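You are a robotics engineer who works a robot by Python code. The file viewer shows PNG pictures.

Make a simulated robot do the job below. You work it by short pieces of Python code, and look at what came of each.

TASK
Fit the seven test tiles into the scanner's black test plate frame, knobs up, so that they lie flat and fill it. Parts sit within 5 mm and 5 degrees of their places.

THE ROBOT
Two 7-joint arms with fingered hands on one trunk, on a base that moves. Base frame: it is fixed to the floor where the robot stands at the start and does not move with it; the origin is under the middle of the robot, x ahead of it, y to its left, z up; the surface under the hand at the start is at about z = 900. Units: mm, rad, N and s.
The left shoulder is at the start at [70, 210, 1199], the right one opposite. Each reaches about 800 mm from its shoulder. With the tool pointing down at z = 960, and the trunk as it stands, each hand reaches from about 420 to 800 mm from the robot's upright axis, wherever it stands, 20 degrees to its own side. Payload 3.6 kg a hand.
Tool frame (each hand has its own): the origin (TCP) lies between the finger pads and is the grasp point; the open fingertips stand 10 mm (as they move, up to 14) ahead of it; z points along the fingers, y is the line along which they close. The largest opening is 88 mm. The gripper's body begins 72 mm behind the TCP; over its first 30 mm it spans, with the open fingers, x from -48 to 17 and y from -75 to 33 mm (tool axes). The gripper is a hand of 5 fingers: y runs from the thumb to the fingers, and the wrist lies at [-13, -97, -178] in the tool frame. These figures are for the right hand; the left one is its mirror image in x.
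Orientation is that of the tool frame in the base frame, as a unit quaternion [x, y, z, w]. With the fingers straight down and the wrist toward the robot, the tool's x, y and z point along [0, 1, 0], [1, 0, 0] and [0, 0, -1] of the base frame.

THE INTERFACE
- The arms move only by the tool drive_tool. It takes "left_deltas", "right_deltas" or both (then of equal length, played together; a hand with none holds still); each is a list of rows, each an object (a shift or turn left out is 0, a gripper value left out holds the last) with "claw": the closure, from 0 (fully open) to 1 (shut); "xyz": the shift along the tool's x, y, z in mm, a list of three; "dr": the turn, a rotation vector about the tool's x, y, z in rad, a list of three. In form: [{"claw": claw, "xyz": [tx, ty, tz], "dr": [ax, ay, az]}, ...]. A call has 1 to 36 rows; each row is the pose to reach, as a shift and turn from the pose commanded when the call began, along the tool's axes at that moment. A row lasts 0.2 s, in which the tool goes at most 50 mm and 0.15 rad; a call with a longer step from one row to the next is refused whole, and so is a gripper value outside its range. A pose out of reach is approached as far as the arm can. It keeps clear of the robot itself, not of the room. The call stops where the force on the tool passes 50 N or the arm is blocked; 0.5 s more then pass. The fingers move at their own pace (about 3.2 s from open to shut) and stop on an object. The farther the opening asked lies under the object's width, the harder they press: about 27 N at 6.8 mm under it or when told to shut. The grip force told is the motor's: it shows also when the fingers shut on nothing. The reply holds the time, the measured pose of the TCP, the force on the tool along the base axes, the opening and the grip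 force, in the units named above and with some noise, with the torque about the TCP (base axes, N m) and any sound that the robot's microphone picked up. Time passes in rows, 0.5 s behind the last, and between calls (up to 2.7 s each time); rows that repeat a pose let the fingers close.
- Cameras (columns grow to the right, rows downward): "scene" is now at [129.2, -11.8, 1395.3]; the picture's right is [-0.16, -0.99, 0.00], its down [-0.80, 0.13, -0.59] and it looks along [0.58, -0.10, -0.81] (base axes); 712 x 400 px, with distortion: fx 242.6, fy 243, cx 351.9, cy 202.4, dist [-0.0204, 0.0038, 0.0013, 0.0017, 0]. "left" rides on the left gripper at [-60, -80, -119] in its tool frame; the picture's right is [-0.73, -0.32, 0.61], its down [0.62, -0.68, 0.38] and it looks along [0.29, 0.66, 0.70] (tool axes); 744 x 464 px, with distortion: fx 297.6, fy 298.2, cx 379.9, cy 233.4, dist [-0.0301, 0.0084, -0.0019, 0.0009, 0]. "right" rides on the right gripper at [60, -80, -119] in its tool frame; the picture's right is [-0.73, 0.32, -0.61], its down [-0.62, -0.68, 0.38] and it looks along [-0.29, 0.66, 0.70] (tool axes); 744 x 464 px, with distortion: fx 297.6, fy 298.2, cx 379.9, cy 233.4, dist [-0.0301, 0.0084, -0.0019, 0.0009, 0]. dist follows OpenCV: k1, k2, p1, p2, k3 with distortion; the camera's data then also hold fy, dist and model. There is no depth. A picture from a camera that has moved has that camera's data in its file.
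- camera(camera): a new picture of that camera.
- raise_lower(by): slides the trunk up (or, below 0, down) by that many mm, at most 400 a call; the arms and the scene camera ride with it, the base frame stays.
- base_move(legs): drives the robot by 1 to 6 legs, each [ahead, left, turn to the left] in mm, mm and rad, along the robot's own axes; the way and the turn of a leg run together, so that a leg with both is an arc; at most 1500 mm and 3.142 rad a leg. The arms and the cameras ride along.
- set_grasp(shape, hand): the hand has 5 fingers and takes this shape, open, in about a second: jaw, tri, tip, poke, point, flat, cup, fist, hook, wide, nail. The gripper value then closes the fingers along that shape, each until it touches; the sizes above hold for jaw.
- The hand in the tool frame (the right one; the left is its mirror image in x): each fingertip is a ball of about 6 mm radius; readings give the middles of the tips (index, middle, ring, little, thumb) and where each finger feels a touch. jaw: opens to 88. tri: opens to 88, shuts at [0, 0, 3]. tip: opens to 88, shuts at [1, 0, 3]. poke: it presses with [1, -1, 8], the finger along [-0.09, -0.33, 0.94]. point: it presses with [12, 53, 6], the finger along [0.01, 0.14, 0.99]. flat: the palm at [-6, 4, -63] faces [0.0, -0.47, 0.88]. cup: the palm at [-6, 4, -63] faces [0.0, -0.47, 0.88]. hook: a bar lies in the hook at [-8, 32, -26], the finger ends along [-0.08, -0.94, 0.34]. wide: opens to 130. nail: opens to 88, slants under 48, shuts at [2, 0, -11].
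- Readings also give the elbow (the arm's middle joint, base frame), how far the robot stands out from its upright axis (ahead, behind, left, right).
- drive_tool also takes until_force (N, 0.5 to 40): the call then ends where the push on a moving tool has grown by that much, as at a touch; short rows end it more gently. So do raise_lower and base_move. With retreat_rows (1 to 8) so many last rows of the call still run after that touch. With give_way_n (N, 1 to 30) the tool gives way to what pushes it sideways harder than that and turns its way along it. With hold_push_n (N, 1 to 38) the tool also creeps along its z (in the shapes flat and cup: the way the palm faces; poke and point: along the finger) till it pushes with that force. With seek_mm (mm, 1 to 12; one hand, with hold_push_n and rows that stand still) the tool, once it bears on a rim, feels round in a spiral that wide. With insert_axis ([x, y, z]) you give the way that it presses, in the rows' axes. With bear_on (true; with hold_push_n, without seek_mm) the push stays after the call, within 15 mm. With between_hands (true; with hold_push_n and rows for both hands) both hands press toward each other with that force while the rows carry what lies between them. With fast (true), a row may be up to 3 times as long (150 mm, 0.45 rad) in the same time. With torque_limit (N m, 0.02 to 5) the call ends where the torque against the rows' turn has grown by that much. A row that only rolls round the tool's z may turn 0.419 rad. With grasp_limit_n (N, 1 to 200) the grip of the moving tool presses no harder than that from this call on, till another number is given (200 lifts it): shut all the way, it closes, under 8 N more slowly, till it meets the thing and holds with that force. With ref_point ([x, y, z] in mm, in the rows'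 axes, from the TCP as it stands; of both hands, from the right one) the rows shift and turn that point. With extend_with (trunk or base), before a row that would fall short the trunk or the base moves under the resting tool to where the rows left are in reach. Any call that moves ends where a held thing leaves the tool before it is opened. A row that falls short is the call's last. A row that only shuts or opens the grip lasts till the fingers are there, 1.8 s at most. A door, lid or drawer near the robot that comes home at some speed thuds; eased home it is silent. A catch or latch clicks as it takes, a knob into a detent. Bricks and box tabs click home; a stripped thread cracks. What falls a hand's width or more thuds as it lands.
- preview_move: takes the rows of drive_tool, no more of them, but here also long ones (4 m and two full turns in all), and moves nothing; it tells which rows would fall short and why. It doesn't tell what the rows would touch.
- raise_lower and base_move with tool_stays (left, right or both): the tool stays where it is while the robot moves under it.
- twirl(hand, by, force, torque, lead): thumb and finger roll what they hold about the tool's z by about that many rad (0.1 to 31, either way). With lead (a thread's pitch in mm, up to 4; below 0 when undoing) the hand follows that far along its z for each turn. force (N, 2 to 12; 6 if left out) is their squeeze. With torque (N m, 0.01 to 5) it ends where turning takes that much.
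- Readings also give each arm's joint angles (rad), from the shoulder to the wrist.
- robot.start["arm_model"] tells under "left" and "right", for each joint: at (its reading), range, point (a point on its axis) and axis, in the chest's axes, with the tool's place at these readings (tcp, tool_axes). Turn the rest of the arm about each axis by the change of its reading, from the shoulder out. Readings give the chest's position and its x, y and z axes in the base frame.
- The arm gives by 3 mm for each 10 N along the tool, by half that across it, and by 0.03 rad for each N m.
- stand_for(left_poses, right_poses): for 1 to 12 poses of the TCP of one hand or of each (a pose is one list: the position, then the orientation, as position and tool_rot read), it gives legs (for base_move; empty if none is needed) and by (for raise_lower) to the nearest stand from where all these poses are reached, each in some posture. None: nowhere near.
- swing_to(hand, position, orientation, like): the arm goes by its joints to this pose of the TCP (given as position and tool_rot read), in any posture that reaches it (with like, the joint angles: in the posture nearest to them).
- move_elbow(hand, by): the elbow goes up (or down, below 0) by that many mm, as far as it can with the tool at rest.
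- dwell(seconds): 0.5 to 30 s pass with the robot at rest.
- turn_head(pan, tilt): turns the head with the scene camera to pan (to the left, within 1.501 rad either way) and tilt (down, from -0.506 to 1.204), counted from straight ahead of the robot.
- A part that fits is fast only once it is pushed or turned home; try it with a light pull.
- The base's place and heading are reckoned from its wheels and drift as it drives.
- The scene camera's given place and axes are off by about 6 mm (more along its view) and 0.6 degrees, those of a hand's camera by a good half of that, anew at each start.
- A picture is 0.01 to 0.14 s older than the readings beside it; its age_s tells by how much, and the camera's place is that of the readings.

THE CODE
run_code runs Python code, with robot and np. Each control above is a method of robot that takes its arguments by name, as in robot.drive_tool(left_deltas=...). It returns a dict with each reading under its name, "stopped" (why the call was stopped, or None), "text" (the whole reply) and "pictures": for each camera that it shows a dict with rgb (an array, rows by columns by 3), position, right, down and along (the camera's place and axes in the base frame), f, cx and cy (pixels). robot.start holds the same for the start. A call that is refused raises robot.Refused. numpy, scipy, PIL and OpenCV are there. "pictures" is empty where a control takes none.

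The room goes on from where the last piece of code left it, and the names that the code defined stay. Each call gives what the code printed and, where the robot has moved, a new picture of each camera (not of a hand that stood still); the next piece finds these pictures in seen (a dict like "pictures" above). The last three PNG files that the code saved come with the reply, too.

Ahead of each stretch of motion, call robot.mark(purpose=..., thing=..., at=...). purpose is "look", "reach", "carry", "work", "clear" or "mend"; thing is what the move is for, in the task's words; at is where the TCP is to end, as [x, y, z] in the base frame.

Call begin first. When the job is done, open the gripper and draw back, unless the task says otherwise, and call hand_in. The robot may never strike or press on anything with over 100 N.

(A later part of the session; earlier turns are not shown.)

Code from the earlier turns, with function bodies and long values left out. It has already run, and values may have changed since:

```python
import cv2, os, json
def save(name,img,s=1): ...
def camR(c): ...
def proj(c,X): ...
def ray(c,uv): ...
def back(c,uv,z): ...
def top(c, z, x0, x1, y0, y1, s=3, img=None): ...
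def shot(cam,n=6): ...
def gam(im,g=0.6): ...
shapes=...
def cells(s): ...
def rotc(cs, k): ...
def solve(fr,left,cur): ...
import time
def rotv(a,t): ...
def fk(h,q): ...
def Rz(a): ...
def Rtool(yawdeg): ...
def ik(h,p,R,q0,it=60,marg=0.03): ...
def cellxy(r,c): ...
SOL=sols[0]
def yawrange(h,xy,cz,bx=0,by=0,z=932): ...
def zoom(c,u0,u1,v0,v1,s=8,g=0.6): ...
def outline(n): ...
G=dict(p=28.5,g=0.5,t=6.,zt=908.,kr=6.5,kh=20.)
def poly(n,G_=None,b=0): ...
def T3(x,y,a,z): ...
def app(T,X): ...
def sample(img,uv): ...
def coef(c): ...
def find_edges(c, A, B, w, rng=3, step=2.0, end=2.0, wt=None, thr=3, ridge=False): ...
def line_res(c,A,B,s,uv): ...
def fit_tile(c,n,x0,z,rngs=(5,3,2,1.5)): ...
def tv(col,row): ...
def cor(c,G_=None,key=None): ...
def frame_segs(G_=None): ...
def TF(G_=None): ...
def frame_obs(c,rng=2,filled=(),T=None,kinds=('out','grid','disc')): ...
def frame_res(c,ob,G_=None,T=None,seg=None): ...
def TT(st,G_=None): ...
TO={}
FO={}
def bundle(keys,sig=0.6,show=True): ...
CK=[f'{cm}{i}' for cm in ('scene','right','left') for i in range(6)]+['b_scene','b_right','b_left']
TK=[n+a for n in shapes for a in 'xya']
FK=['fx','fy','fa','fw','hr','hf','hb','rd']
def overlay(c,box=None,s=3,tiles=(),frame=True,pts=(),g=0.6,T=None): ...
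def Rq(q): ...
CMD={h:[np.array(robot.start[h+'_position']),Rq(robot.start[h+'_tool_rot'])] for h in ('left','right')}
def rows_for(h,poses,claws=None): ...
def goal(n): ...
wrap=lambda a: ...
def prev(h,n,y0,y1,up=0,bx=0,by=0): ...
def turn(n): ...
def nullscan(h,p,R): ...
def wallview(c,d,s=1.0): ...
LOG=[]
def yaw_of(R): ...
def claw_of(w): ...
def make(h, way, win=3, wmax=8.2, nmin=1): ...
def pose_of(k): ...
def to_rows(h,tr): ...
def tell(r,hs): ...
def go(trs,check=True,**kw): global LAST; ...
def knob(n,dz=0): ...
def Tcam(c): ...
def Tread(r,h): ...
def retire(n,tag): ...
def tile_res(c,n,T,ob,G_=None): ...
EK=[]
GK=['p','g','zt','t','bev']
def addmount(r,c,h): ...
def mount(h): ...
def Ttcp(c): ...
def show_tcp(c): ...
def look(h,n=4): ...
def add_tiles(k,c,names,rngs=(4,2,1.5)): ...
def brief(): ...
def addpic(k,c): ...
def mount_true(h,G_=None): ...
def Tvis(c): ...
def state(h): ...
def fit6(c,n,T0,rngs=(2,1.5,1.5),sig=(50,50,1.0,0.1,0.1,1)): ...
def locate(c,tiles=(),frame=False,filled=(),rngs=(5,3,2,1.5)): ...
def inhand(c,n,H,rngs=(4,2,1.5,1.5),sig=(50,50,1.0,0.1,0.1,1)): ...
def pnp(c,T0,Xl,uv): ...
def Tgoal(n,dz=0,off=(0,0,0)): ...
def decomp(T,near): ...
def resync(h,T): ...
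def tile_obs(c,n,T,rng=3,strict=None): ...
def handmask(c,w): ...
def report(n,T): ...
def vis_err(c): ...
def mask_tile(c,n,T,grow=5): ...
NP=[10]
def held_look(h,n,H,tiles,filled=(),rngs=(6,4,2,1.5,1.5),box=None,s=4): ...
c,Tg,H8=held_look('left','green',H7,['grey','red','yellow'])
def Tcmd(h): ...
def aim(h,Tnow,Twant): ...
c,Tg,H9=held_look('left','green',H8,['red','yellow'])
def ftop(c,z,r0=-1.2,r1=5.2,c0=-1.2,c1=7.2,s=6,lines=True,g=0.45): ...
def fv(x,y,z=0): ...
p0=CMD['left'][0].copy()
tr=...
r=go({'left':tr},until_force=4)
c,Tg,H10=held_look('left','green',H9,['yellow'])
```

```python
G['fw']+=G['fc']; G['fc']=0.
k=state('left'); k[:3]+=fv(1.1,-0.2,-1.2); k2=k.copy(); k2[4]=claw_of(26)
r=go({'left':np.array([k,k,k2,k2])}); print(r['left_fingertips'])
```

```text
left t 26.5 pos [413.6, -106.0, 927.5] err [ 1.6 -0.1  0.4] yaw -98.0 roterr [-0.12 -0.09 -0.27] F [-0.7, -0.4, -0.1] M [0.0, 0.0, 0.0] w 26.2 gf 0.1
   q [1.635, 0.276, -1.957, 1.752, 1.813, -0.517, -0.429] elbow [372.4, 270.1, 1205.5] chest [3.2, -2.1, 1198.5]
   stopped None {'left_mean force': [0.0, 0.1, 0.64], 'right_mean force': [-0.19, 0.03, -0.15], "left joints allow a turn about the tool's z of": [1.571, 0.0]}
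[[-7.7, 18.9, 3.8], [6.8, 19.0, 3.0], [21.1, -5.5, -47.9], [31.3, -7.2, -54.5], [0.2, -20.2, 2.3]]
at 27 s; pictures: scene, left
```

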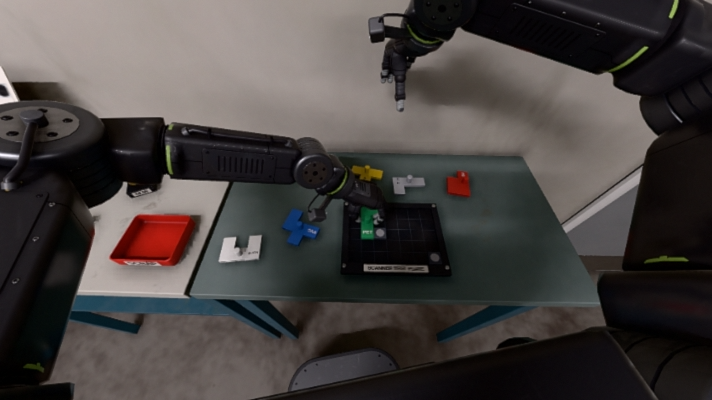

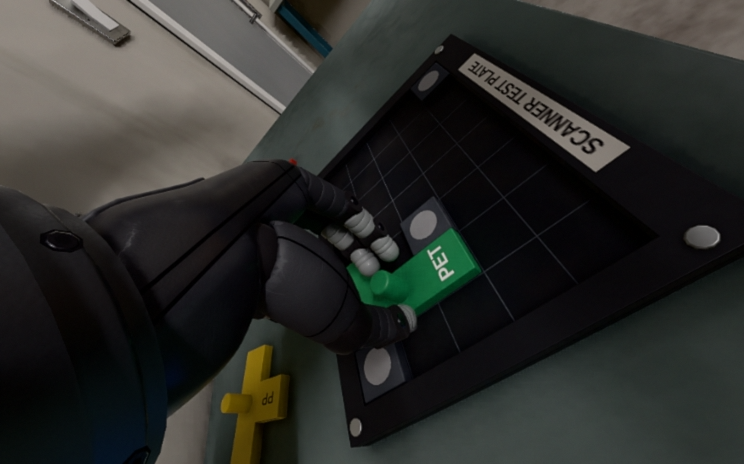

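```python
PLACED=[]
def cells_of(n):
    k,o=SOL[n]; return {(r_+o[0],c_+o[1]) for r_,c_ in rotc(cells(shapes[n]),k)}
def filled(): return set().union(*[cells_of(n) for n in PLACED]) if PLACED else set()
def set_placed(n):
    if n not in PLACED: PLACED.append(n)
    G[n+'@x'],G[n+'@y'],G[n+'@a']=goal(n)
def loose(): return [n for n in shapes if n not in PLACED]
def placed_look(h,w=26,tiles=None,box=None,s=4,upd=True):
    c=look(h); NP[0]+=1; addpic(f'{h[0].upper()}{NP[0]}',c); handmask(c,w); m0=c['mask']
    for n in PLACED: c['mask']=c['mask']|mask_tile(c,n,TT(n+'@'),3)
    locate(c,loose() if tiles is None else tiles,True,filled()); c['mask']=m0; vis_err(c)
    for n in PLACED:
        x,ob,e=fit_tile(cor(c),n,[G[n+'@'+a] for a in 'xya'],TT(n+'@')[2,3],(3,2,1.5,1.5))
        if len(ob)>35:
            d=Rz(-G['fa'])[:2,:2]@(x[:2]-goal(n)[:2]); print('  ',n,'lies off',d.round(2),round(np.degrees(x[2]-goal(n)[2]),2),'n',len(ob),'edges',len(set(ob[:,0])),'rms',round(e,2))
            if upd: G[n+'@x'],G[n+'@y'],G[n+'@a']=x
    box=box or ((260,600,120,420) if h=='left' else (160,500,120,420))
    save('a.png',overlay(cor(c),box,s,[(n,TT(n+'@')) for n in PLACED],g=0.45)); return c
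set_placed('green'); c=placed_look('left',tiles=['yellow'])
t=time.time(); bundle(CK+TK+FK+GK+EK,show=False); brief(); print(time.time()-t)
```

```text
tcp [ 413.83 -103.3   927.13] minus cmd [1.82 2.64 0.06] rot [-0.03  0.17 -0.11]
L14 shift [-1.8  -1.44  0.1 ] [-0.08  0.06 -0.15] n {'yellow': 118} 382 rms 0.14
  seen tcp [ 412.04 -104.98  927.43] minus cmd [0.03 0.97 0.36] rot [-0.1   0.06 -0.24]
   green lies off [ 0.36 -0.03] 0.07 n 71 edges 3 rms 0.15
{'p': 27.922, 'g': 0.559, 'zt': 903.73, 't': 7.004, 'bev': -0.093, 'fx': 446.375, 'fy': -82.869, 'fa': -0.19, 'fw': 14.309, 'hr': 11.996, 'hf': 5.767, 'hb': 12.718, 'rd': 9.048, 'scene0': 1.755, 'scene1': -0.129, 'scene2': 4.946, 'scene3': -0.001, 'scene4': -0.014, 'scene5': -0.0, 'right0': 2.369, 'right1': 1.082, 'right2': -0.085, 'right3': 0.002, 'right4': 0.002, 'right5': 0.006, 'left0': -0.989, 'left1': 2.831, 'left2': -0.211, 'left3': -0.003, 'left4': 0.006, 'left5': -0.002, 'b_scene': 0.15, 'b_right': 0.354, 'b_left': 0.171}
58.262298583984375
at 27 s; pictures: a.png
```

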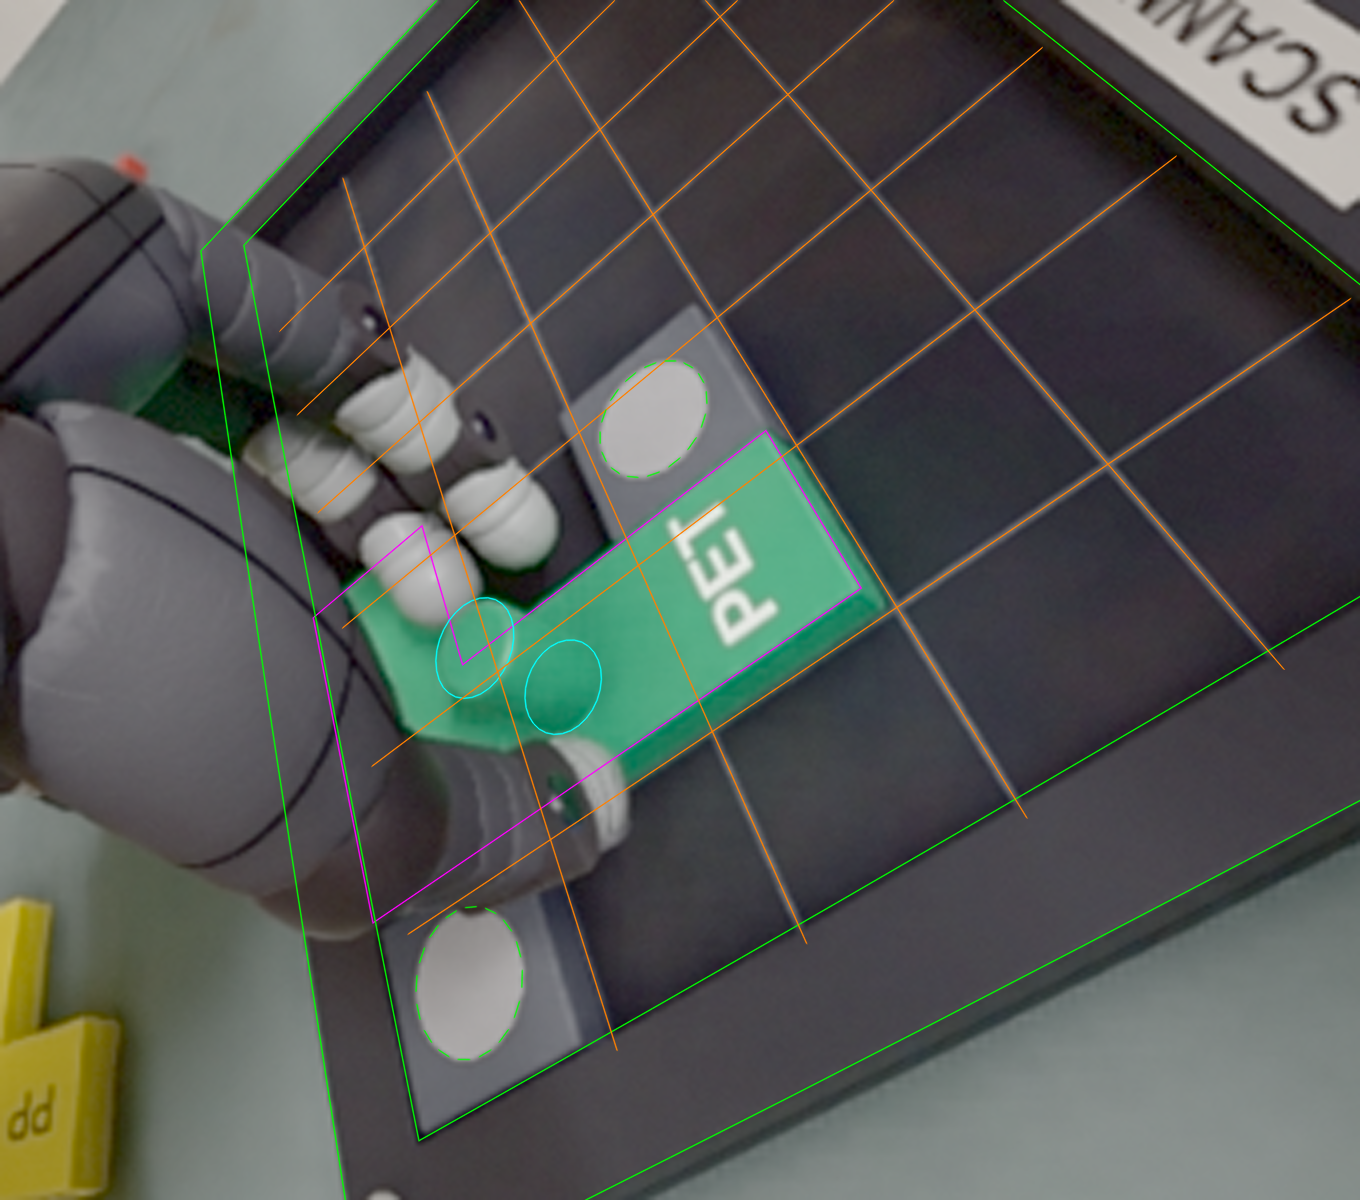

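```python
OFF={'green':(0.36,-0.03,0.07)}
def reoff():
    for n in PLACED:
        T=Tgoal(n,0,OFF.get(n,(0,0,0))); G[n+'@x'],G[n+'@y']=T[:2,3]; G[n+'@a']=goal(n)[2]+np.radians(OFF.get(n,(0,0,0))[2])
def getoff():
    for n in PLACED:
        d=Rz(-G['fa'])[:2,:2]@(np.array([G[n+'@x'],G[n+'@y']])-goal(n)[:2]); OFF[n]=(d[0],d[1],np.degrees(G[n+'@a']-goal(n)[2]))
reoff()
park=np.array([470.,310,1010])
robot.mark(purpose='clear',thing='green test tile',at=list(map(float,park)))
tr=make('left',[dict(p=CMD['left'][0]+[0,0,34],v=16),dict(p=park,yaw=10)],win=2.5); print(len(tr))
r=go({'left':tr})
```

```text
18
left t 31.4 pos [469.1, 310.0, 1009.1] err [-0.9  0.  -0.9] yaw 9.9 roterr [-0.16  0.01 -0.1 ] F [0.1, -0.3, 0.0] M [-0.03, 0.02, 0.0] w 26.1 gf 0.0
   q [2.035, 1.401, -2.121, 2.243, 0.981, -1.075, 1.206] elbow [142.6, 509.0, 1220.3] chest [3.2, 1.7, 1198.9]
   stopped None {"left joints allow a turn about the tool's z of": [2.269, -1.222]}
at 31 s; pictures: scene, left
```

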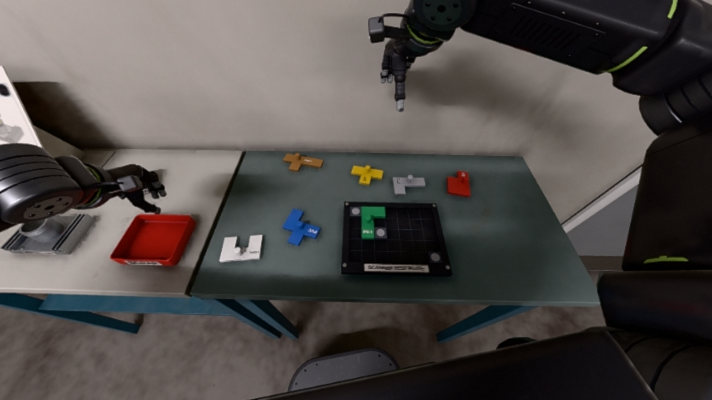

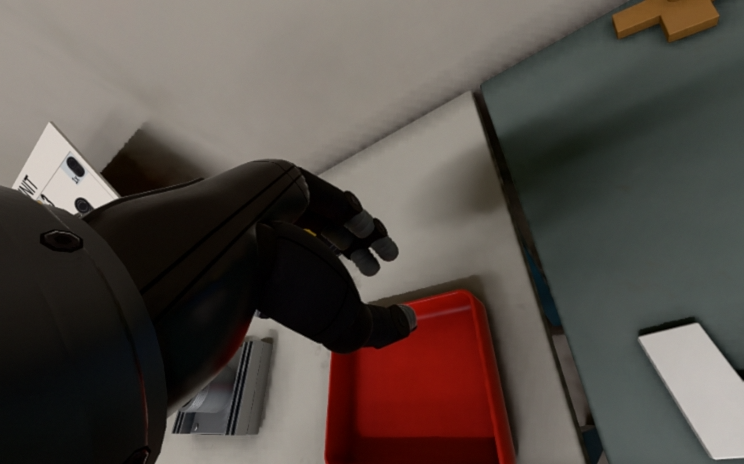

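```python
def scene_check(names=None,box=(205,495,135,295)):
    c=look('scene',5); NP[0]+=1; k=f'S{NP[0]}'; addpic(k,c); names=loose() if names is None else names
    locate(c,names,True,filled(),(2,1.5,1.5))
    for st in names+[n+'@' for n in PLACED]:
        x,ob,e=fit_tile(cor(c),st.rstrip('@'),[G[st+a] for a in 'xya'],TT(st)[2,3],(2,1.5)); d=x-[G[st+a] for a in 'xya']; print('  ',st,d[:2].round(2),round(np.degrees(d[2]),2),len(ob),round(e,2))
    save('b.png',overlay(cor(c),box,5,[(n,TT(n)) for n in loose()]+[(n,TT(n+'@')) for n in PLACED],frame=False)); droppic(k); return c
def droppic(k):
    for key in [a for a in TO if a[0]==k]: TO.pop(key)
    FO.pop(k,None)
    for i in range(6):
        if f'{k}_e{i}' in EK: EK.remove(f'{k}_e{i}')
droppic('S5'); c=scene_check()
```

```text
S15 shift [ 0.05  0.03 -0.13] [-0.01 -0.02  0.  ] n {'brown': 125, 'yellow': 97, 'grey': 97, 'red': 102, 'blue': 123, 'white': 129} 530 rms 0.19
   brown [0.19 0.17] -0.07 125 0.18
   yellow [-0.52  0.2 ] 0.52 99 0.36
   grey [-1.34 -0.06] -0.79 105 0.41
   red [-0.17  0.01] -0.46 102 0.35
   blue [-0.01  0.46] 0.14 123 0.27
   white [-0.64 -0.  ] -0.04 129 0.32
   green@ [-0.05  0.33] -0.1 114 0.39
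at 31 s; pictures: b.png
```

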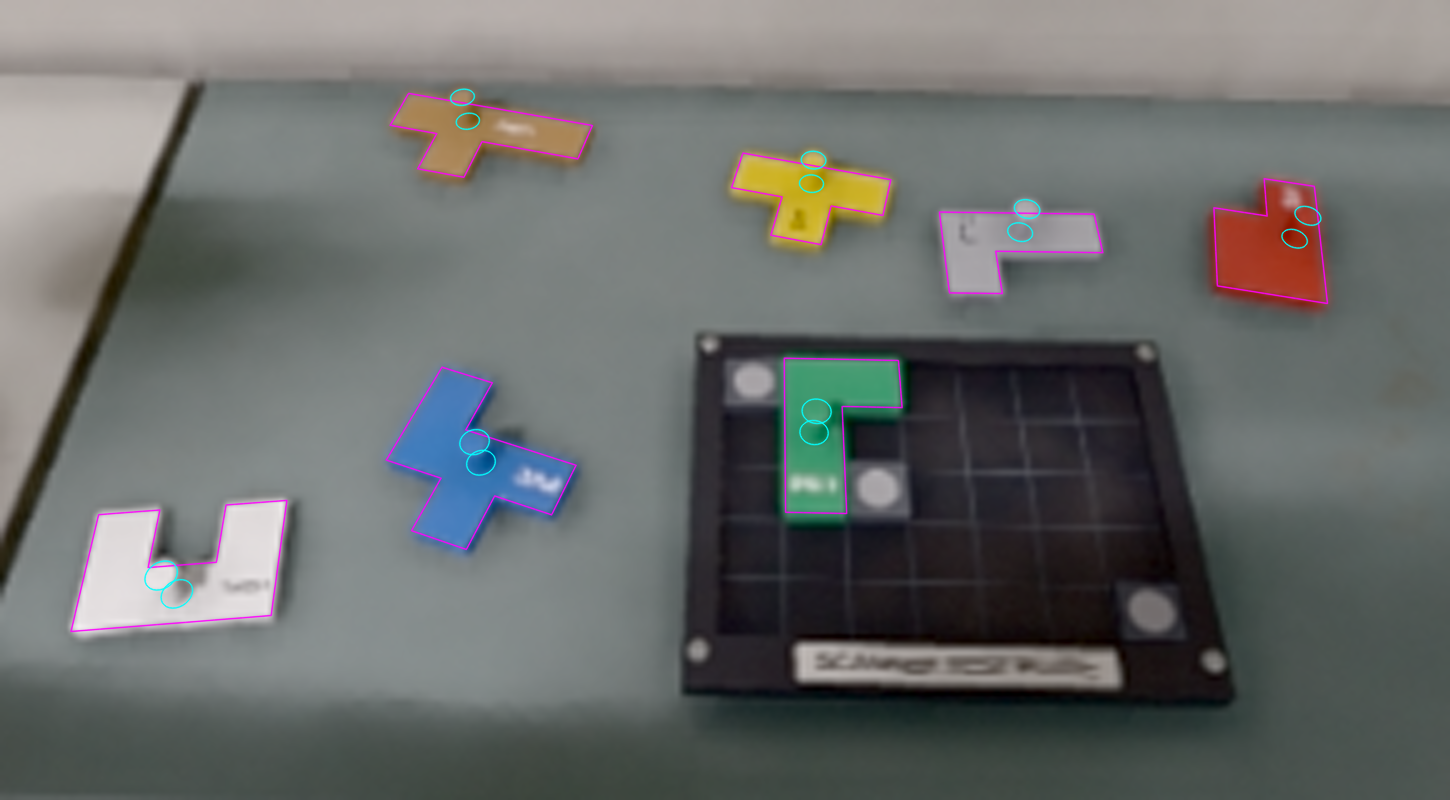

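```python
rp=np.mean([l[1]['right_position'] for l in LOG]+[robot.start['right_position']],0); print(rp); CMD['right'][0]=rp
robot.mark(purpose='reach',thing='yellow test tile',at=[float(a) for a in knob('yellow')])
r=robot.set_grasp(shape='tri',hand='right'); LAST=r
tr=make('right',[dict(p=knob('yellow',65),yaw=68,claw=claw_of(30),v=30),dict(p=knob('yellow',28),v=22)]); print(len(tr))
r=go({'right':tr}); print(r['right_fingertips'])
```

```text
[ 544.7231 -166.7692 1147.5615]
13
right t 36.0 pos [571.0, -135.6, 952.9] err [-1.   2.3  1.2] yaw 67.9 roterr [-0.07  0.25 -0.15] F [0.4, 0.3, -0.7] M [-0.01, 0.02, -0.02] w 28.6 gf 0.1
   q [1.463, 0.763, -1.62, 1.489, 1.85, -0.878, -0.597] elbow [309.8, -400.0, 1173.1] chest [3.1, 1.2, 1199.6]
   stopped None {"right joints allow a turn about the tool's z of": [2.793, -0.873]}
[[7.1, 20.7, 3.1], [-7.2, 21.1, 2.5], [-21.1, -5.6, -46.9], [-30.5, -7.1, -51.6], [-0.4, -21.8, 3.5]]
at 36 s; pictures: scene, right
```

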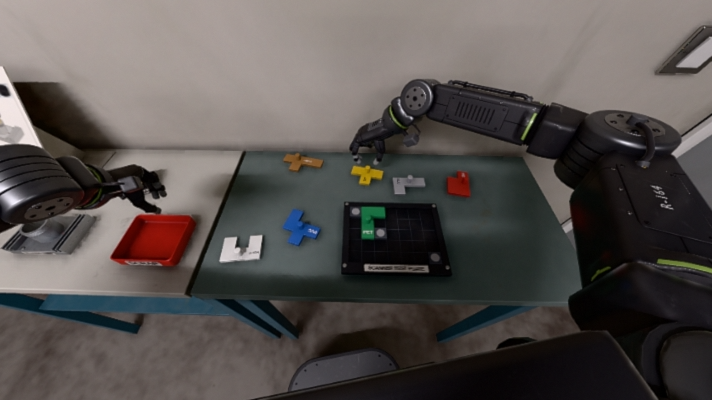

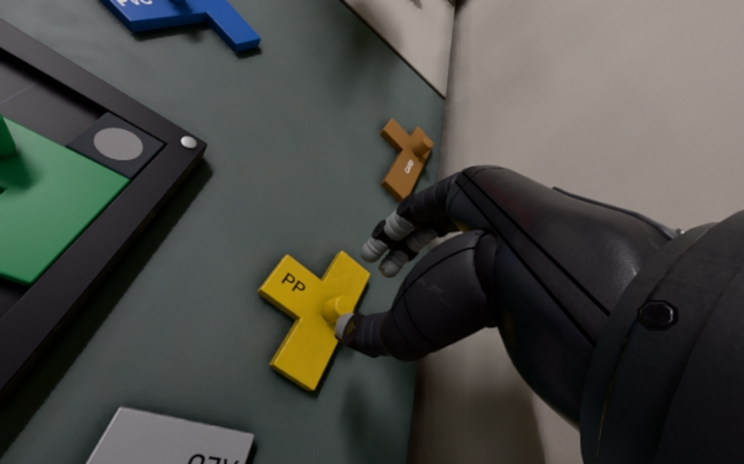

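```python
def free_look(h,w,tiles,rngs=(7,4,2,1.5),box=None,s=2):
    c=look(h); NP[0]+=1; addpic(f'{h[0].upper()}{NP[0]}',c); handmask(c,w); m0=c['mask']
    for n in PLACED: c['mask']=c['mask']|mask_tile(c,n,TT(n+'@'),3)
    locate(c,tiles,True,filled(),rngs); c['mask']=m0; vis_err(c)
    im=overlay(cor(c),box,s,[(n,TT(n)) for n in loose()]+[(n,TT(n+'@')) for n in PLACED],pts=app(Tvis(c),np.array(LAST[h+'_fingertips'])[[0,1,4]]),g=0.45)
    save('a.png',im); return c
def mask_tile(c,n,T,grow=5):
    m=np.zeros(c['rgb'].shape[:2],np.uint8); cc=cor(c); d=app(T,poly(n))-cc['position']
    if ((d@cc['along'])/np.linalg.norm(d,axis=1)).min()<0.3: return m>0
    for z in (0,-3.5,-7): cv2.fillPoly(m,[proj(cc,app(T,poly(n)+[0,0,z])).round().astype(np.int32)],1)
    kn=proj(cc,app(T,np.array([[G['kr']*np.cos(a),G['kr']*np.sin(a),z] for z in (0,G['kh']) for a in np.linspace(0,6.28,24)])))
    cv2.fillPoly(m,[cv2.convexHull(kn.round().astype(np.int32))],1)
    return cv2.dilate(m,np.ones((2*grow+1,2*grow+1),np.uint8))>0
c=free_look('right',30,['yellow','blue','white','brown'])
```

```text
tcp [ 573.55 -134.5   953.89] minus cmd [1.51 3.37 2.16] rot [-0.18  0.13 -0.13]
R16 shift [-1.9   1.1  -0.05] [ 0.05 -0.02 -0.11] n {'yellow': 121, 'blue': 120, 'white': 0, 'brown': 135} 66 rms 0.28
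  seen tcp [ 571.67 -133.53  953.8 ] minus cmd [-0.37  4.35  2.07] rot [-0.16  0.17 -0.24]
at 36 s; pictures: a.png
```

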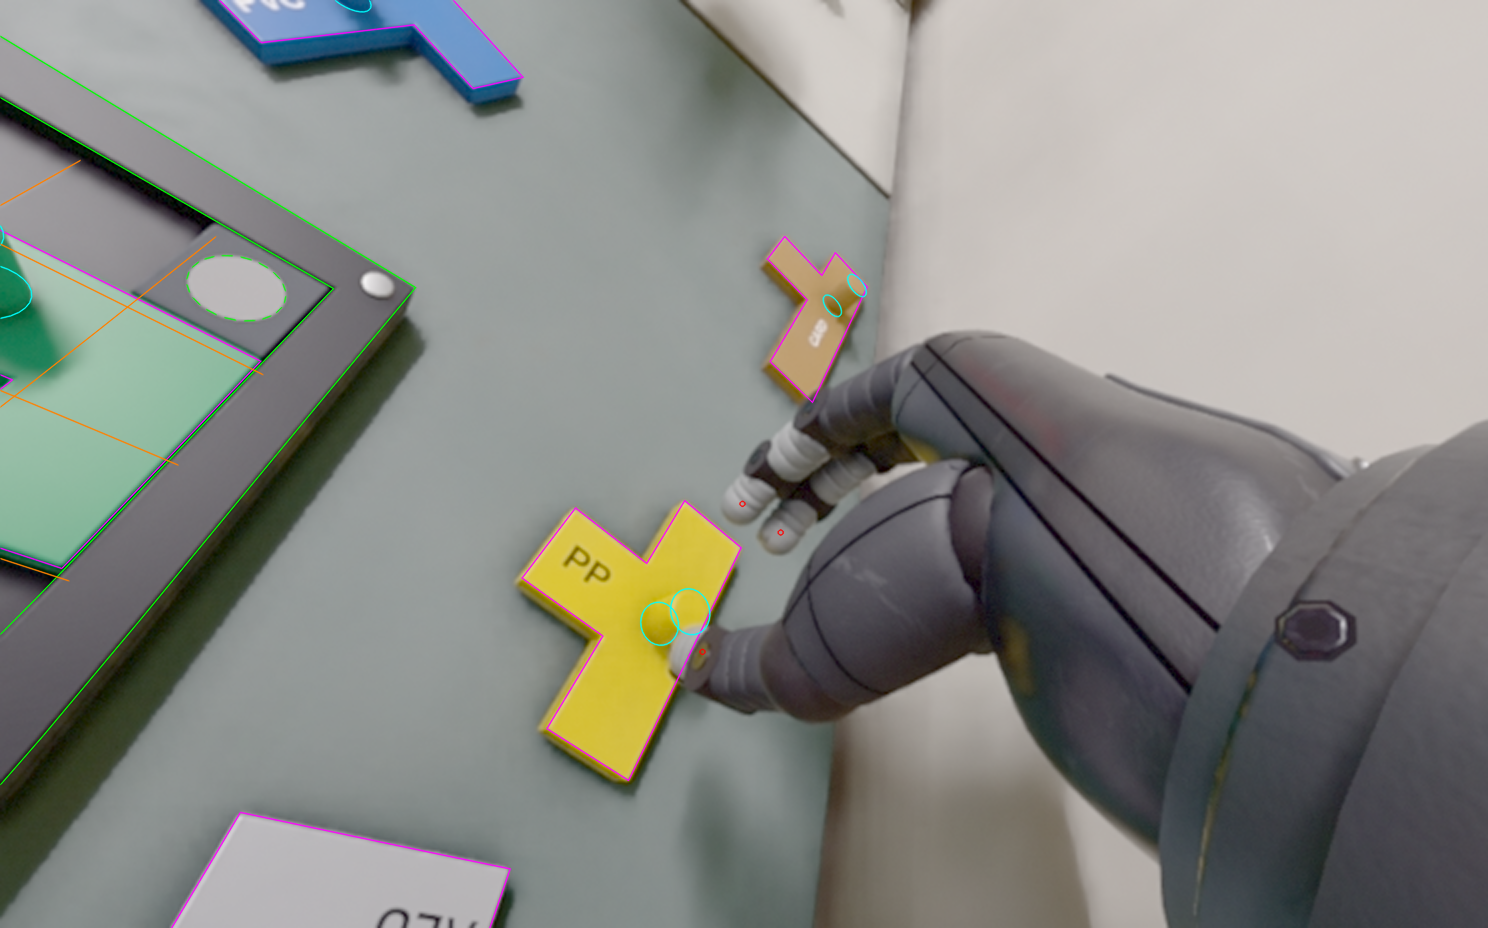

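```python
locate(c,['yellow','blue','brown','grey'],False,filled(),(2,1.5))
bundle(CK+TK+FK+GK+EK,show=False); brief(); reoff(); vis_err(c)
print((proj(cor(c),app(Tvis(c),[[7,20.5,3],[-7,20.5,3],[0,-21,2.5]]))+.5)*2)
def rebase(c,f=1.0):
    h=c['cam']; CMD[h][0]=CMD[h][0]+f*(Tvis(c)[:3,3]-CMD[h][0])
rebase(c)
tr=make('right',[dict(p=knob('yellow',14),v=12),dict(p=knob('yellow',-1),v=10)],win=1.5); print(len(tr))
r=go({'right':tr})
```

```text
R16 shift [-1.75  1.28 -0.15] [ 0.08 -0.   -0.15] n {'yellow': 125, 'blue': 118, 'brown': 135, 'grey': 10} 0 rms 0.28
{'p': 27.922, 'g': 0.551, 'zt': 903.612, 't': 6.944, 'bev': -0.169, 'fx': 446.628, 'fy': -82.838, 'fa': -0.189, 'fw': 14.317, 'hr': 12.075, 'hf': 5.853, 'hb': 12.803, 'rd': 9.042, 'scene0': 1.797, 'scene1': -0.363, 'scene2': 5.077, 'scene3': -0.001, 'scene4': -0.013, 'scene5': 0.001, 'right0': 1.941, 'right1': 0.037, 'right2': -0.02, 'right3': 0.002, 'right4': 0.003, 'right5': 0.007, 'left0': -1.056, 'left1': 2.85, 'left2': -0.051, 'left3': -0.002, 'left4': 0.006, 'left5': -0.001, 'b_scene': 0.15, 'b_right': 0.309, 'b_left': 0.193}
  seen tcp [ 572.78 -134.25  953.87] minus cmd [0.75 3.62 2.14] rot [-0.16  0.18 -0.18]
[[744.7522 507.9134]
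 [780.4247 537.6406]
 [707.0493 651.5281]]
5
right t 37.4 pos [569.9, -139.6, 923.2] err [-2.6 -1.8  0.6] yaw 67.9 roterr [-0.07  0.25 -0.15] F [-0.3, 0.4, 0.3] M [-0.01, -0.02, 0.01] w 28.6 gf 0.0
   q [1.4, 0.759, -1.62, 1.463, 1.836, -0.838, -0.639] elbow [307.1, -400.6, 1156.2] chest [3.1, 1.2, 1199.6]
   stopped None {"right joints allow a turn about the tool's z of": [2.793, -0.873]}
at 37 s; pictures: scene, right
```

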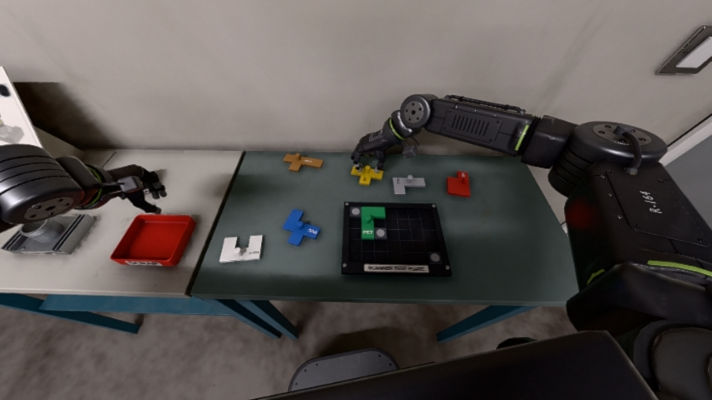

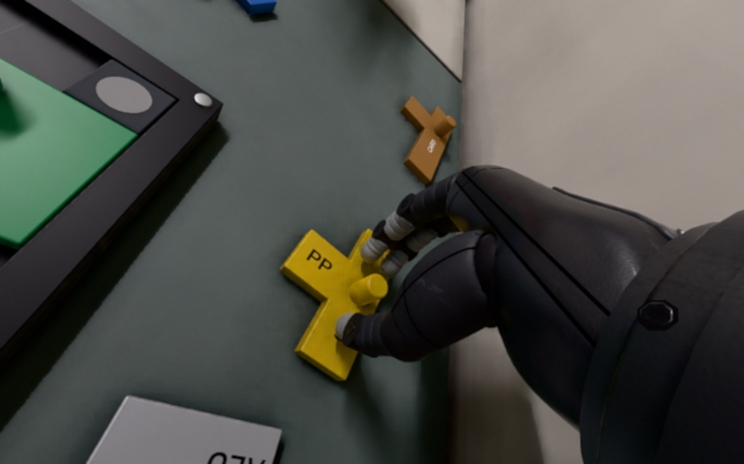

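```python
c=free_look('right',30,['yellow','brown','grey'],box=(260,460,190,390),s=5); print('tile in tool',(np.linalg.inv(Tvis(c))@TT('yellow'))[:3,3])
```

```text
tcp [ 571.87 -139.65  923.38] minus cmd [-0.6  -1.83  0.82] rot [-0.1   0.25 -0.19]
R17 shift [-0.05  1.14  0.27] [ 0.02 -0.01  0.04] n {'yellow': 113, 'brown': 142, 'grey': 35} 55 rms 0.18
  seen tcp [ 571.87 -138.56  923.67] minus cmd [-0.6  -0.73  1.11] rot [-0.13  0.22 -0.18]
tile in tool [-0.3123  0.9503 13.1076]
at 37 s; pictures: a.png
```

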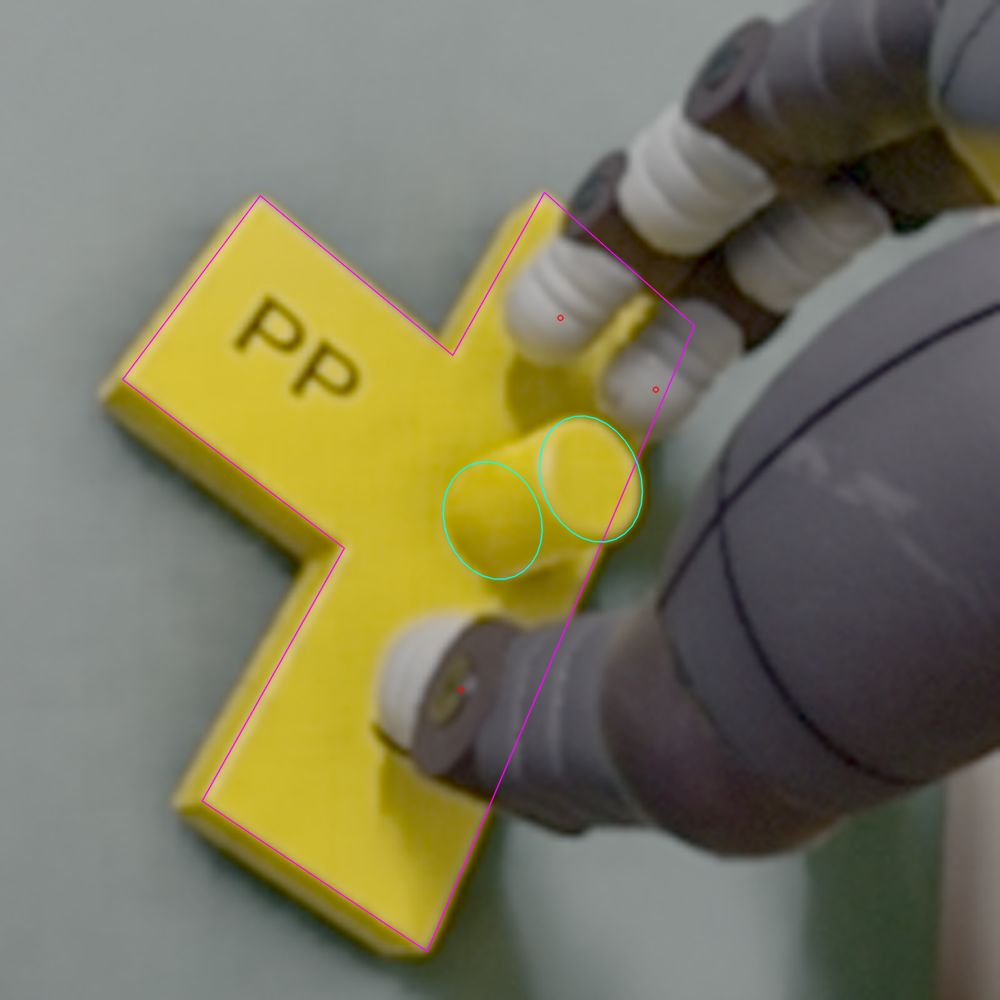

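```python
def close(h,c,n,rows=8):
    e=(np.linalg.inv(Tvis(c))@TT(n))[:3,3]-np.array([0.5 if h=='left' else -0.5,-0.5,12.3])
    k=state(h); k[:3]+=CMD[h][1]@e; k[4]=1
    r=go({h:np.array([k]*rows)},grasp_limit_n=8); print(r[h+'_fingertips']); return r
r=close('right',c,'yellow')
```

```text
right t 39.6 pos [569.8, -138.8, 921.4] err [-3.  -2.4 -0.3] yaw 67.9 roterr [-0.2   0.16 -0.15] F [0.4, 1.7, 0.3] M [0.03, 0.0, 0.02] w 5.9 gf 6.5
   q [1.398, 0.757, -1.62, 1.466, 1.833, -0.834, -0.634] elbow [307.8, -400.3, 1158.3] chest [3.1, 1.2, 1199.6]
   stopped None {'left_mean force': [0.0, -0.12, 0.0], 'right_mean force': [-0.13, 0.04, 0.11], 'right_touch': [[3.7, 3.1, 2.9], [-4.8, 6.8, 3.1], None, None, [-0.3, -5.5, 1.8]], "right joints allow a turn about the tool's z of": [2.793, -0.873]}
[[6.7, 5.5, 3.3], [-7.5, 9.9, 3.3], [-20.7, -5.8, -53.1], [-30.1, -7.6, -57.3], [1.1, -9.4, 1.7]]
at 40 s; pictures: scene, right
```

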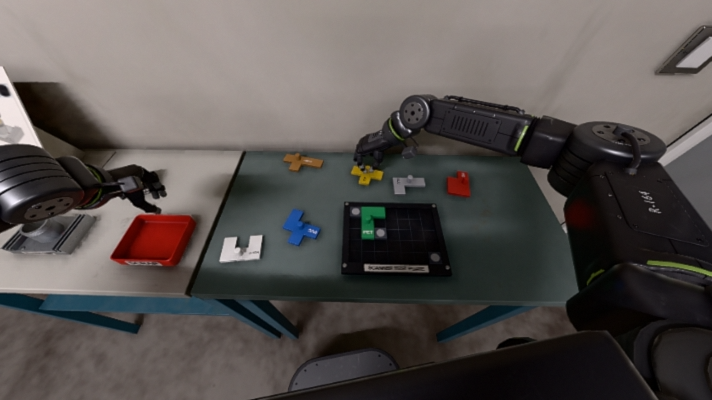

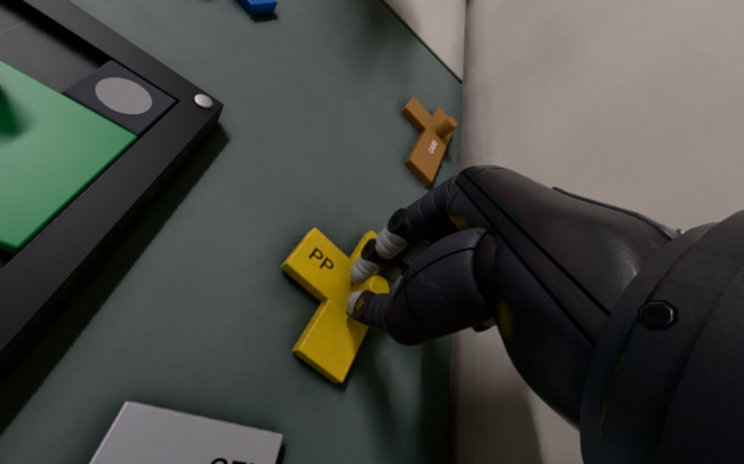

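```python
def held_look(h,n,H,tiles,rngs=(6,4,2,1.5,1.5),box=None,s=4,sig=(50,50,1.0,0.1,0.1,1),zref=None):
    c=look(h); NP[0]+=1; addpic(f'{h[0].upper()}{NP[0]}',c); handmask(c,10); m0=c['mask']
    ontable=H is None
    c['mask']=m0|mask_tile(c,n,TT(n) if ontable else Tvis(c)@H,7)
    for m in PLACED:
        if m+'@' not in tiles: c['mask']=c['mask']|mask_tile(c,m,TT(m+'@'),3)
    locate(c,tiles,True,filled()); c['mask']=m0; vis_err(c)
    if ontable: H=np.linalg.inv(Tvis(c))@TT(n); sig=(50,50,0.3,0.02,0.02,1)
    T,H2,ob=inhand(c,n,H,rngs,sig)
    if not ontable: report(n,T)
    box=box or ((260,600,120,420) if h=='left' else (160,500,120,420))
    im=overlay(cor(c),box,s,[(n,T)]+[(m,TT(m+'@')) for m in PLACED],g=0.45)
    for o in ob: cv2.circle(im,(int((o[2]-box[0]+.5)*s),int((o[3]-box[2]+.5)*s)),1,(255,0,0),-1)
    save('a.png',im); return c,T,H2
c,T,H=held_look('right','yellow',None,['brown','grey']); H0=H.copy()
```

```text
tcp [ 569.23 -137.82  922.56] minus cmd [-3.61 -1.41  0.81] rot [-0.12  0.27 -0.19]
R18 shift [ 2.06  0.67 -0.1 ] [-0.   -0.06  0.04] n {'brown': 142, 'grey': 33} 55 rms 0.21
  seen tcp [ 571.43 -137.14  922.57] minus cmd [-1.41 -0.73  0.82] rot [-0.12  0.2  -0.18]
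yellow pos [ 571.22 -137.81  911.06] yaw -25.66 tilt [0.1  2.29] sd [0.09 0.08 0.18] [0.31 0.31 0.14] n 116 med 0.11
  in tool [-0.09 -0.66 11.51] change [ 1.16 -0.46 -0.5 ] [0.81 2.15 2.32]
at 40 s; pictures: a.png
```

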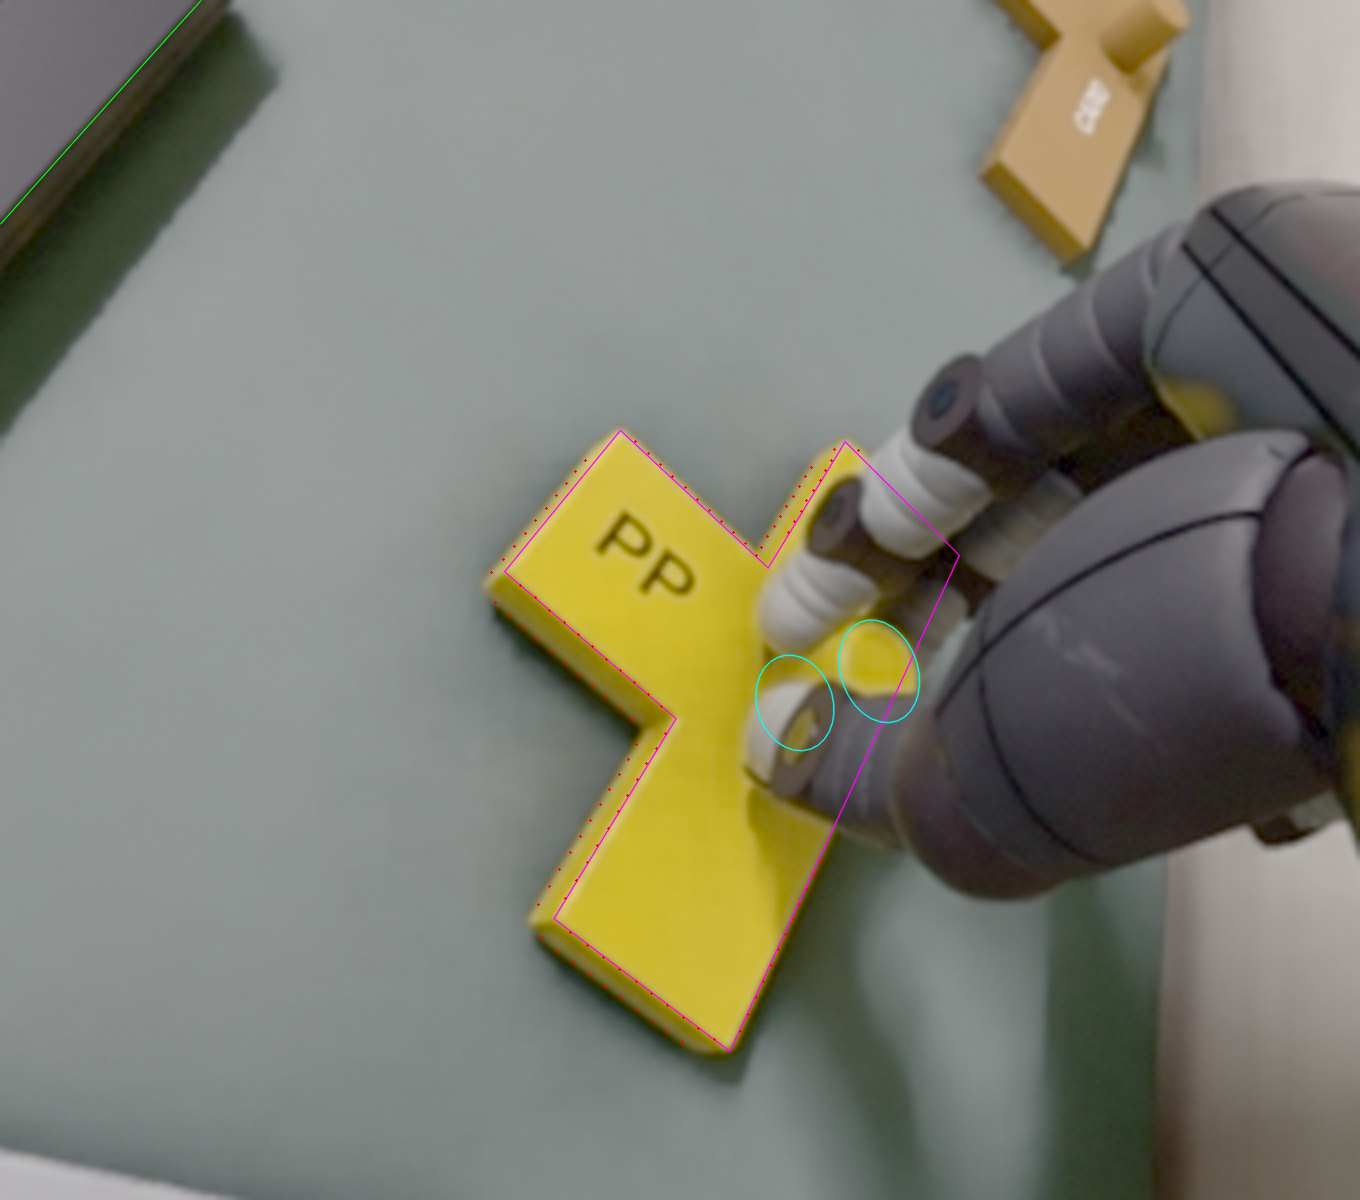

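```python
def carry(h,n,H,near,off=(0,0,0),dz=17,high=33,via=()):
    w=decomp(Tgoal(n,dz,off)@np.linalg.inv(H),near); print(w)
    robot.mark(purpose='carry',thing=f'{n} test tile',at=[float(a) for a in w['p']-[0,0,dz]])
    w1=dict(w); w1['p']=w['p']+[0,0,high-dz]; w1['v']=30
    up=CMD[h][0].copy(); up[2]=w1['p'][2]
    tr=make(h,[dict(p=up,v=13)]+list(via)+[w1,dict(p=w['p'],v=7)],win=2); print(len(tr))
    r=go({h:tr}); print(r[h+'_fingertips']); return r
r=carry('right','yellow',H,-7,(0,-0.8,0))
```

```text
{'p': array([ 403.9073, -160.2251,  944.9169]), 'yaw': np.float64(-7.381113759974312), 'tilt': array([-0.0361, -0.0057, -0.    ])}
17
right t 43.5 pos [400.7, -161.9, 945.1] err [-3.2 -1.7  0.2] yaw -7.0 roterr [0.18 0.05 0.32] F [-0.3, -0.4, 0.1] M [-0.01, 0.01, -0.02] w 5.1 gf 8.3
   q [1.874, 0.833, -2.229, 2.487, 0.695, -1.374, 1.955] elbow [287.1, -419.7, 1248.6] chest [3.8, -0.2, 1198.3]
   stopped None {'right_touch': [[2.5, 3.1, 3.6], [-6.2, 7.0, 3.5], None, None, [-0.8, -5.0, 1.5]], "right joints allow a turn about the tool's z of": [1.222, -1.047]}
[[7.5, 6.0, 2.7], [-8.2, 9.4, 2.7], [-21.2, -4.1, -54.9], [-30.7, -5.3, -58.7], [1.3, -9.5, 1.8]]
at 43 s; pictures: scene, right
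```

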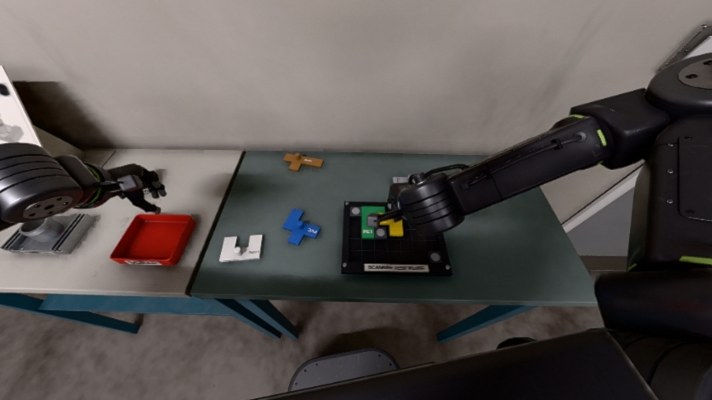

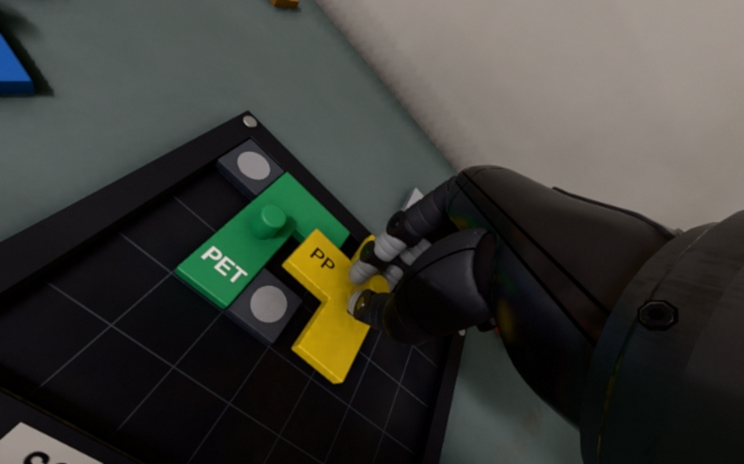

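```python
c,T,H=held_look('right','yellow',H,['brown','grey','red'])
```

```text
tcp [ 400.4  -163.77  946.14] minus cmd [-3.51 -3.55  1.22] rot [0.04 0.05 0.24]
R19 shift [ 1.56  0.17 -0.08] [-0.05  0.06  0.05] n {'brown': 11, 'grey': 20, 'red': 2} 342 rms 0.14
  seen tcp [ 402.04 -163.44  946.  ] minus cmd [-1.87 -3.21  1.09] rot [0.07 0.06 0.33]
yellow pos [ 400.65 -163.96  935.39] yaw -103.34 tilt [-1.18  3.79] sd [0.11 0.12 0.25] [0.32 0.34 0.15] n 106 med 0.12
  in tool [-0.33 -1.42 10.61] change [-0.24 -0.75 -0.9 ] [ 3.6  -1.81  2.75]
  yellow off (frame axes) [-1.99 -4.55 18.99] rot [-1.95  3.46 -2.56] bottom corners x -3.11 -0.57 y -6.69 -2.87 z 16.07 21.94
at 43 s; pictures: a.png
```

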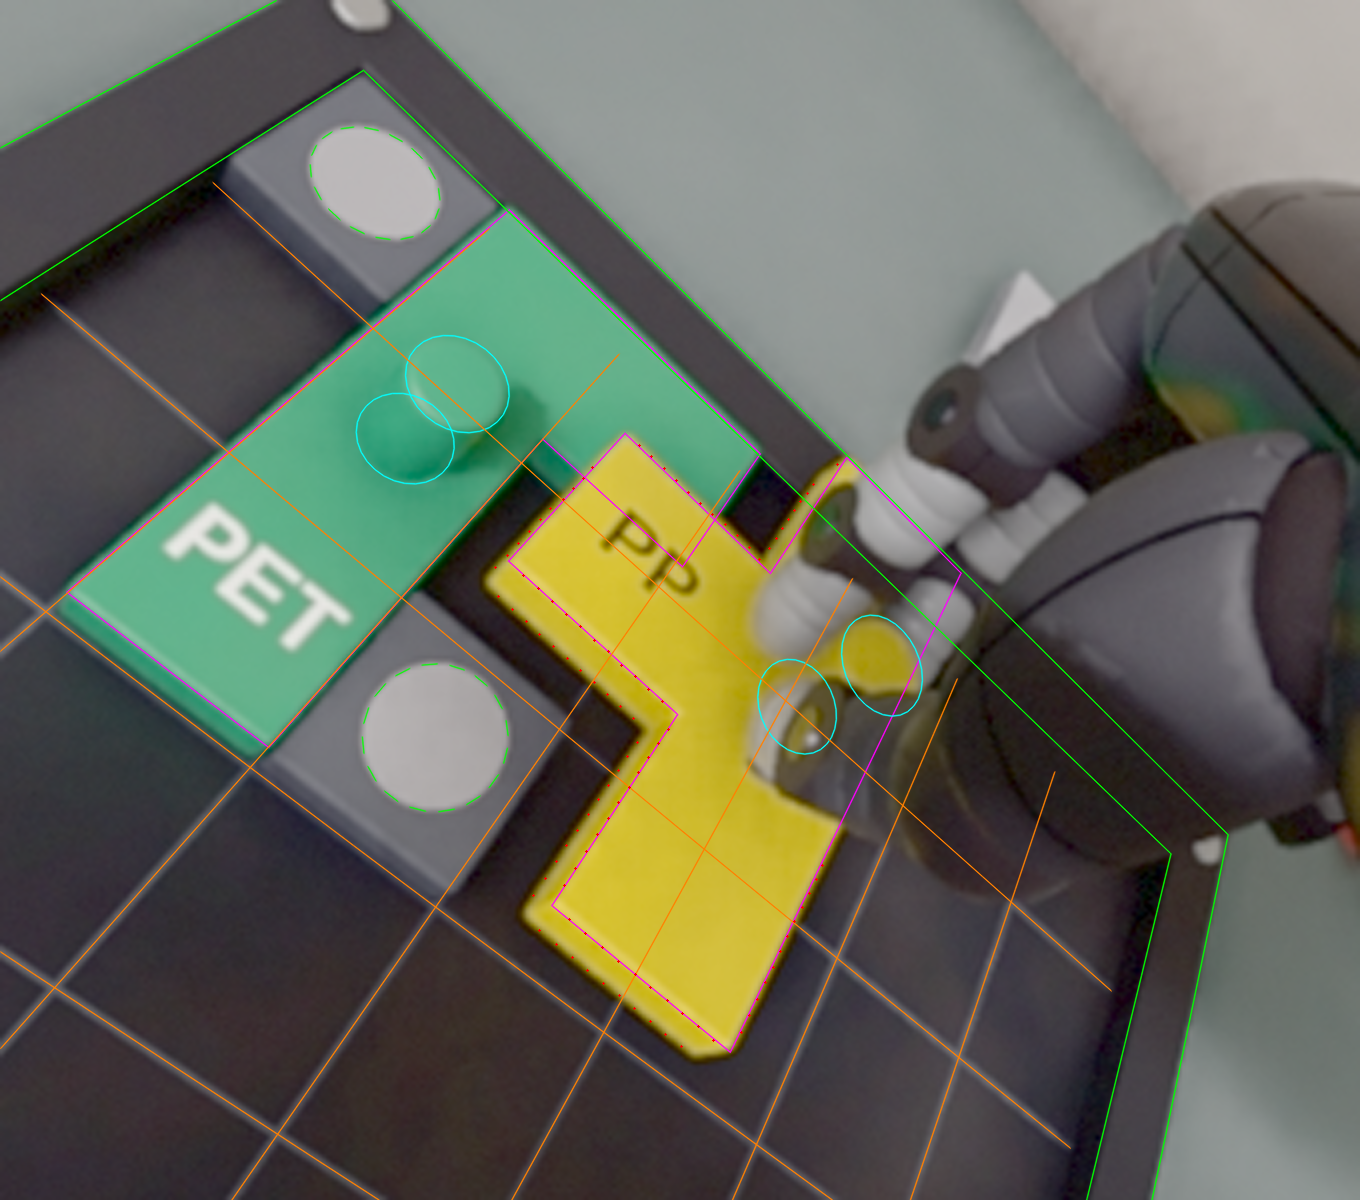

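```python
def align(h,n,T,off=(0,0,0),dz=9.,last=4.):
    w=aim(h,T,Tgoal(n,dz,off)); print(w); w1=dict(w); w1['p']=w['p']+[0,0,last]; w1['v']=5; w1['n']=1.5
    r=go({h:make(h,[w1,dict(p=w['p'],v=3)],win=1)}); return r
r=align('right','yellow',T,(0,-0.8,0))
```

```text
{'p': array([ 405.7646, -156.9974,  935.2006]), 'yaw': np.float64(-4.890492142082081), 'tilt': array([-0.0124, -0.0725, -0.    ])}
right t 44.9 pos [402.6, -159.0, 935.0] err [-3.2 -2.  -0.2] yaw -5.0 roterr [ 0.06  0.13 -0.14] F [0.4, 0.3, -0.7] M [-0.04, -0.01, 0.01] w 6.3 gf 8.4
   q [1.822, 0.845, -2.258, 2.501, 0.539, -1.37, 1.988] elbow [287.7, -425.7, 1235.0] chest [3.8, -0.4, 1198.3]
   stopped None {'right_touch': [[2.7, 3.0, 3.3], [-5.3, 6.6, 2.6], None, None, [0.6, -4.7, 1.9]], "right joints allow a turn about the tool's z of": [1.047, -1.047]}
at 45 s; pictures: scene, right
```

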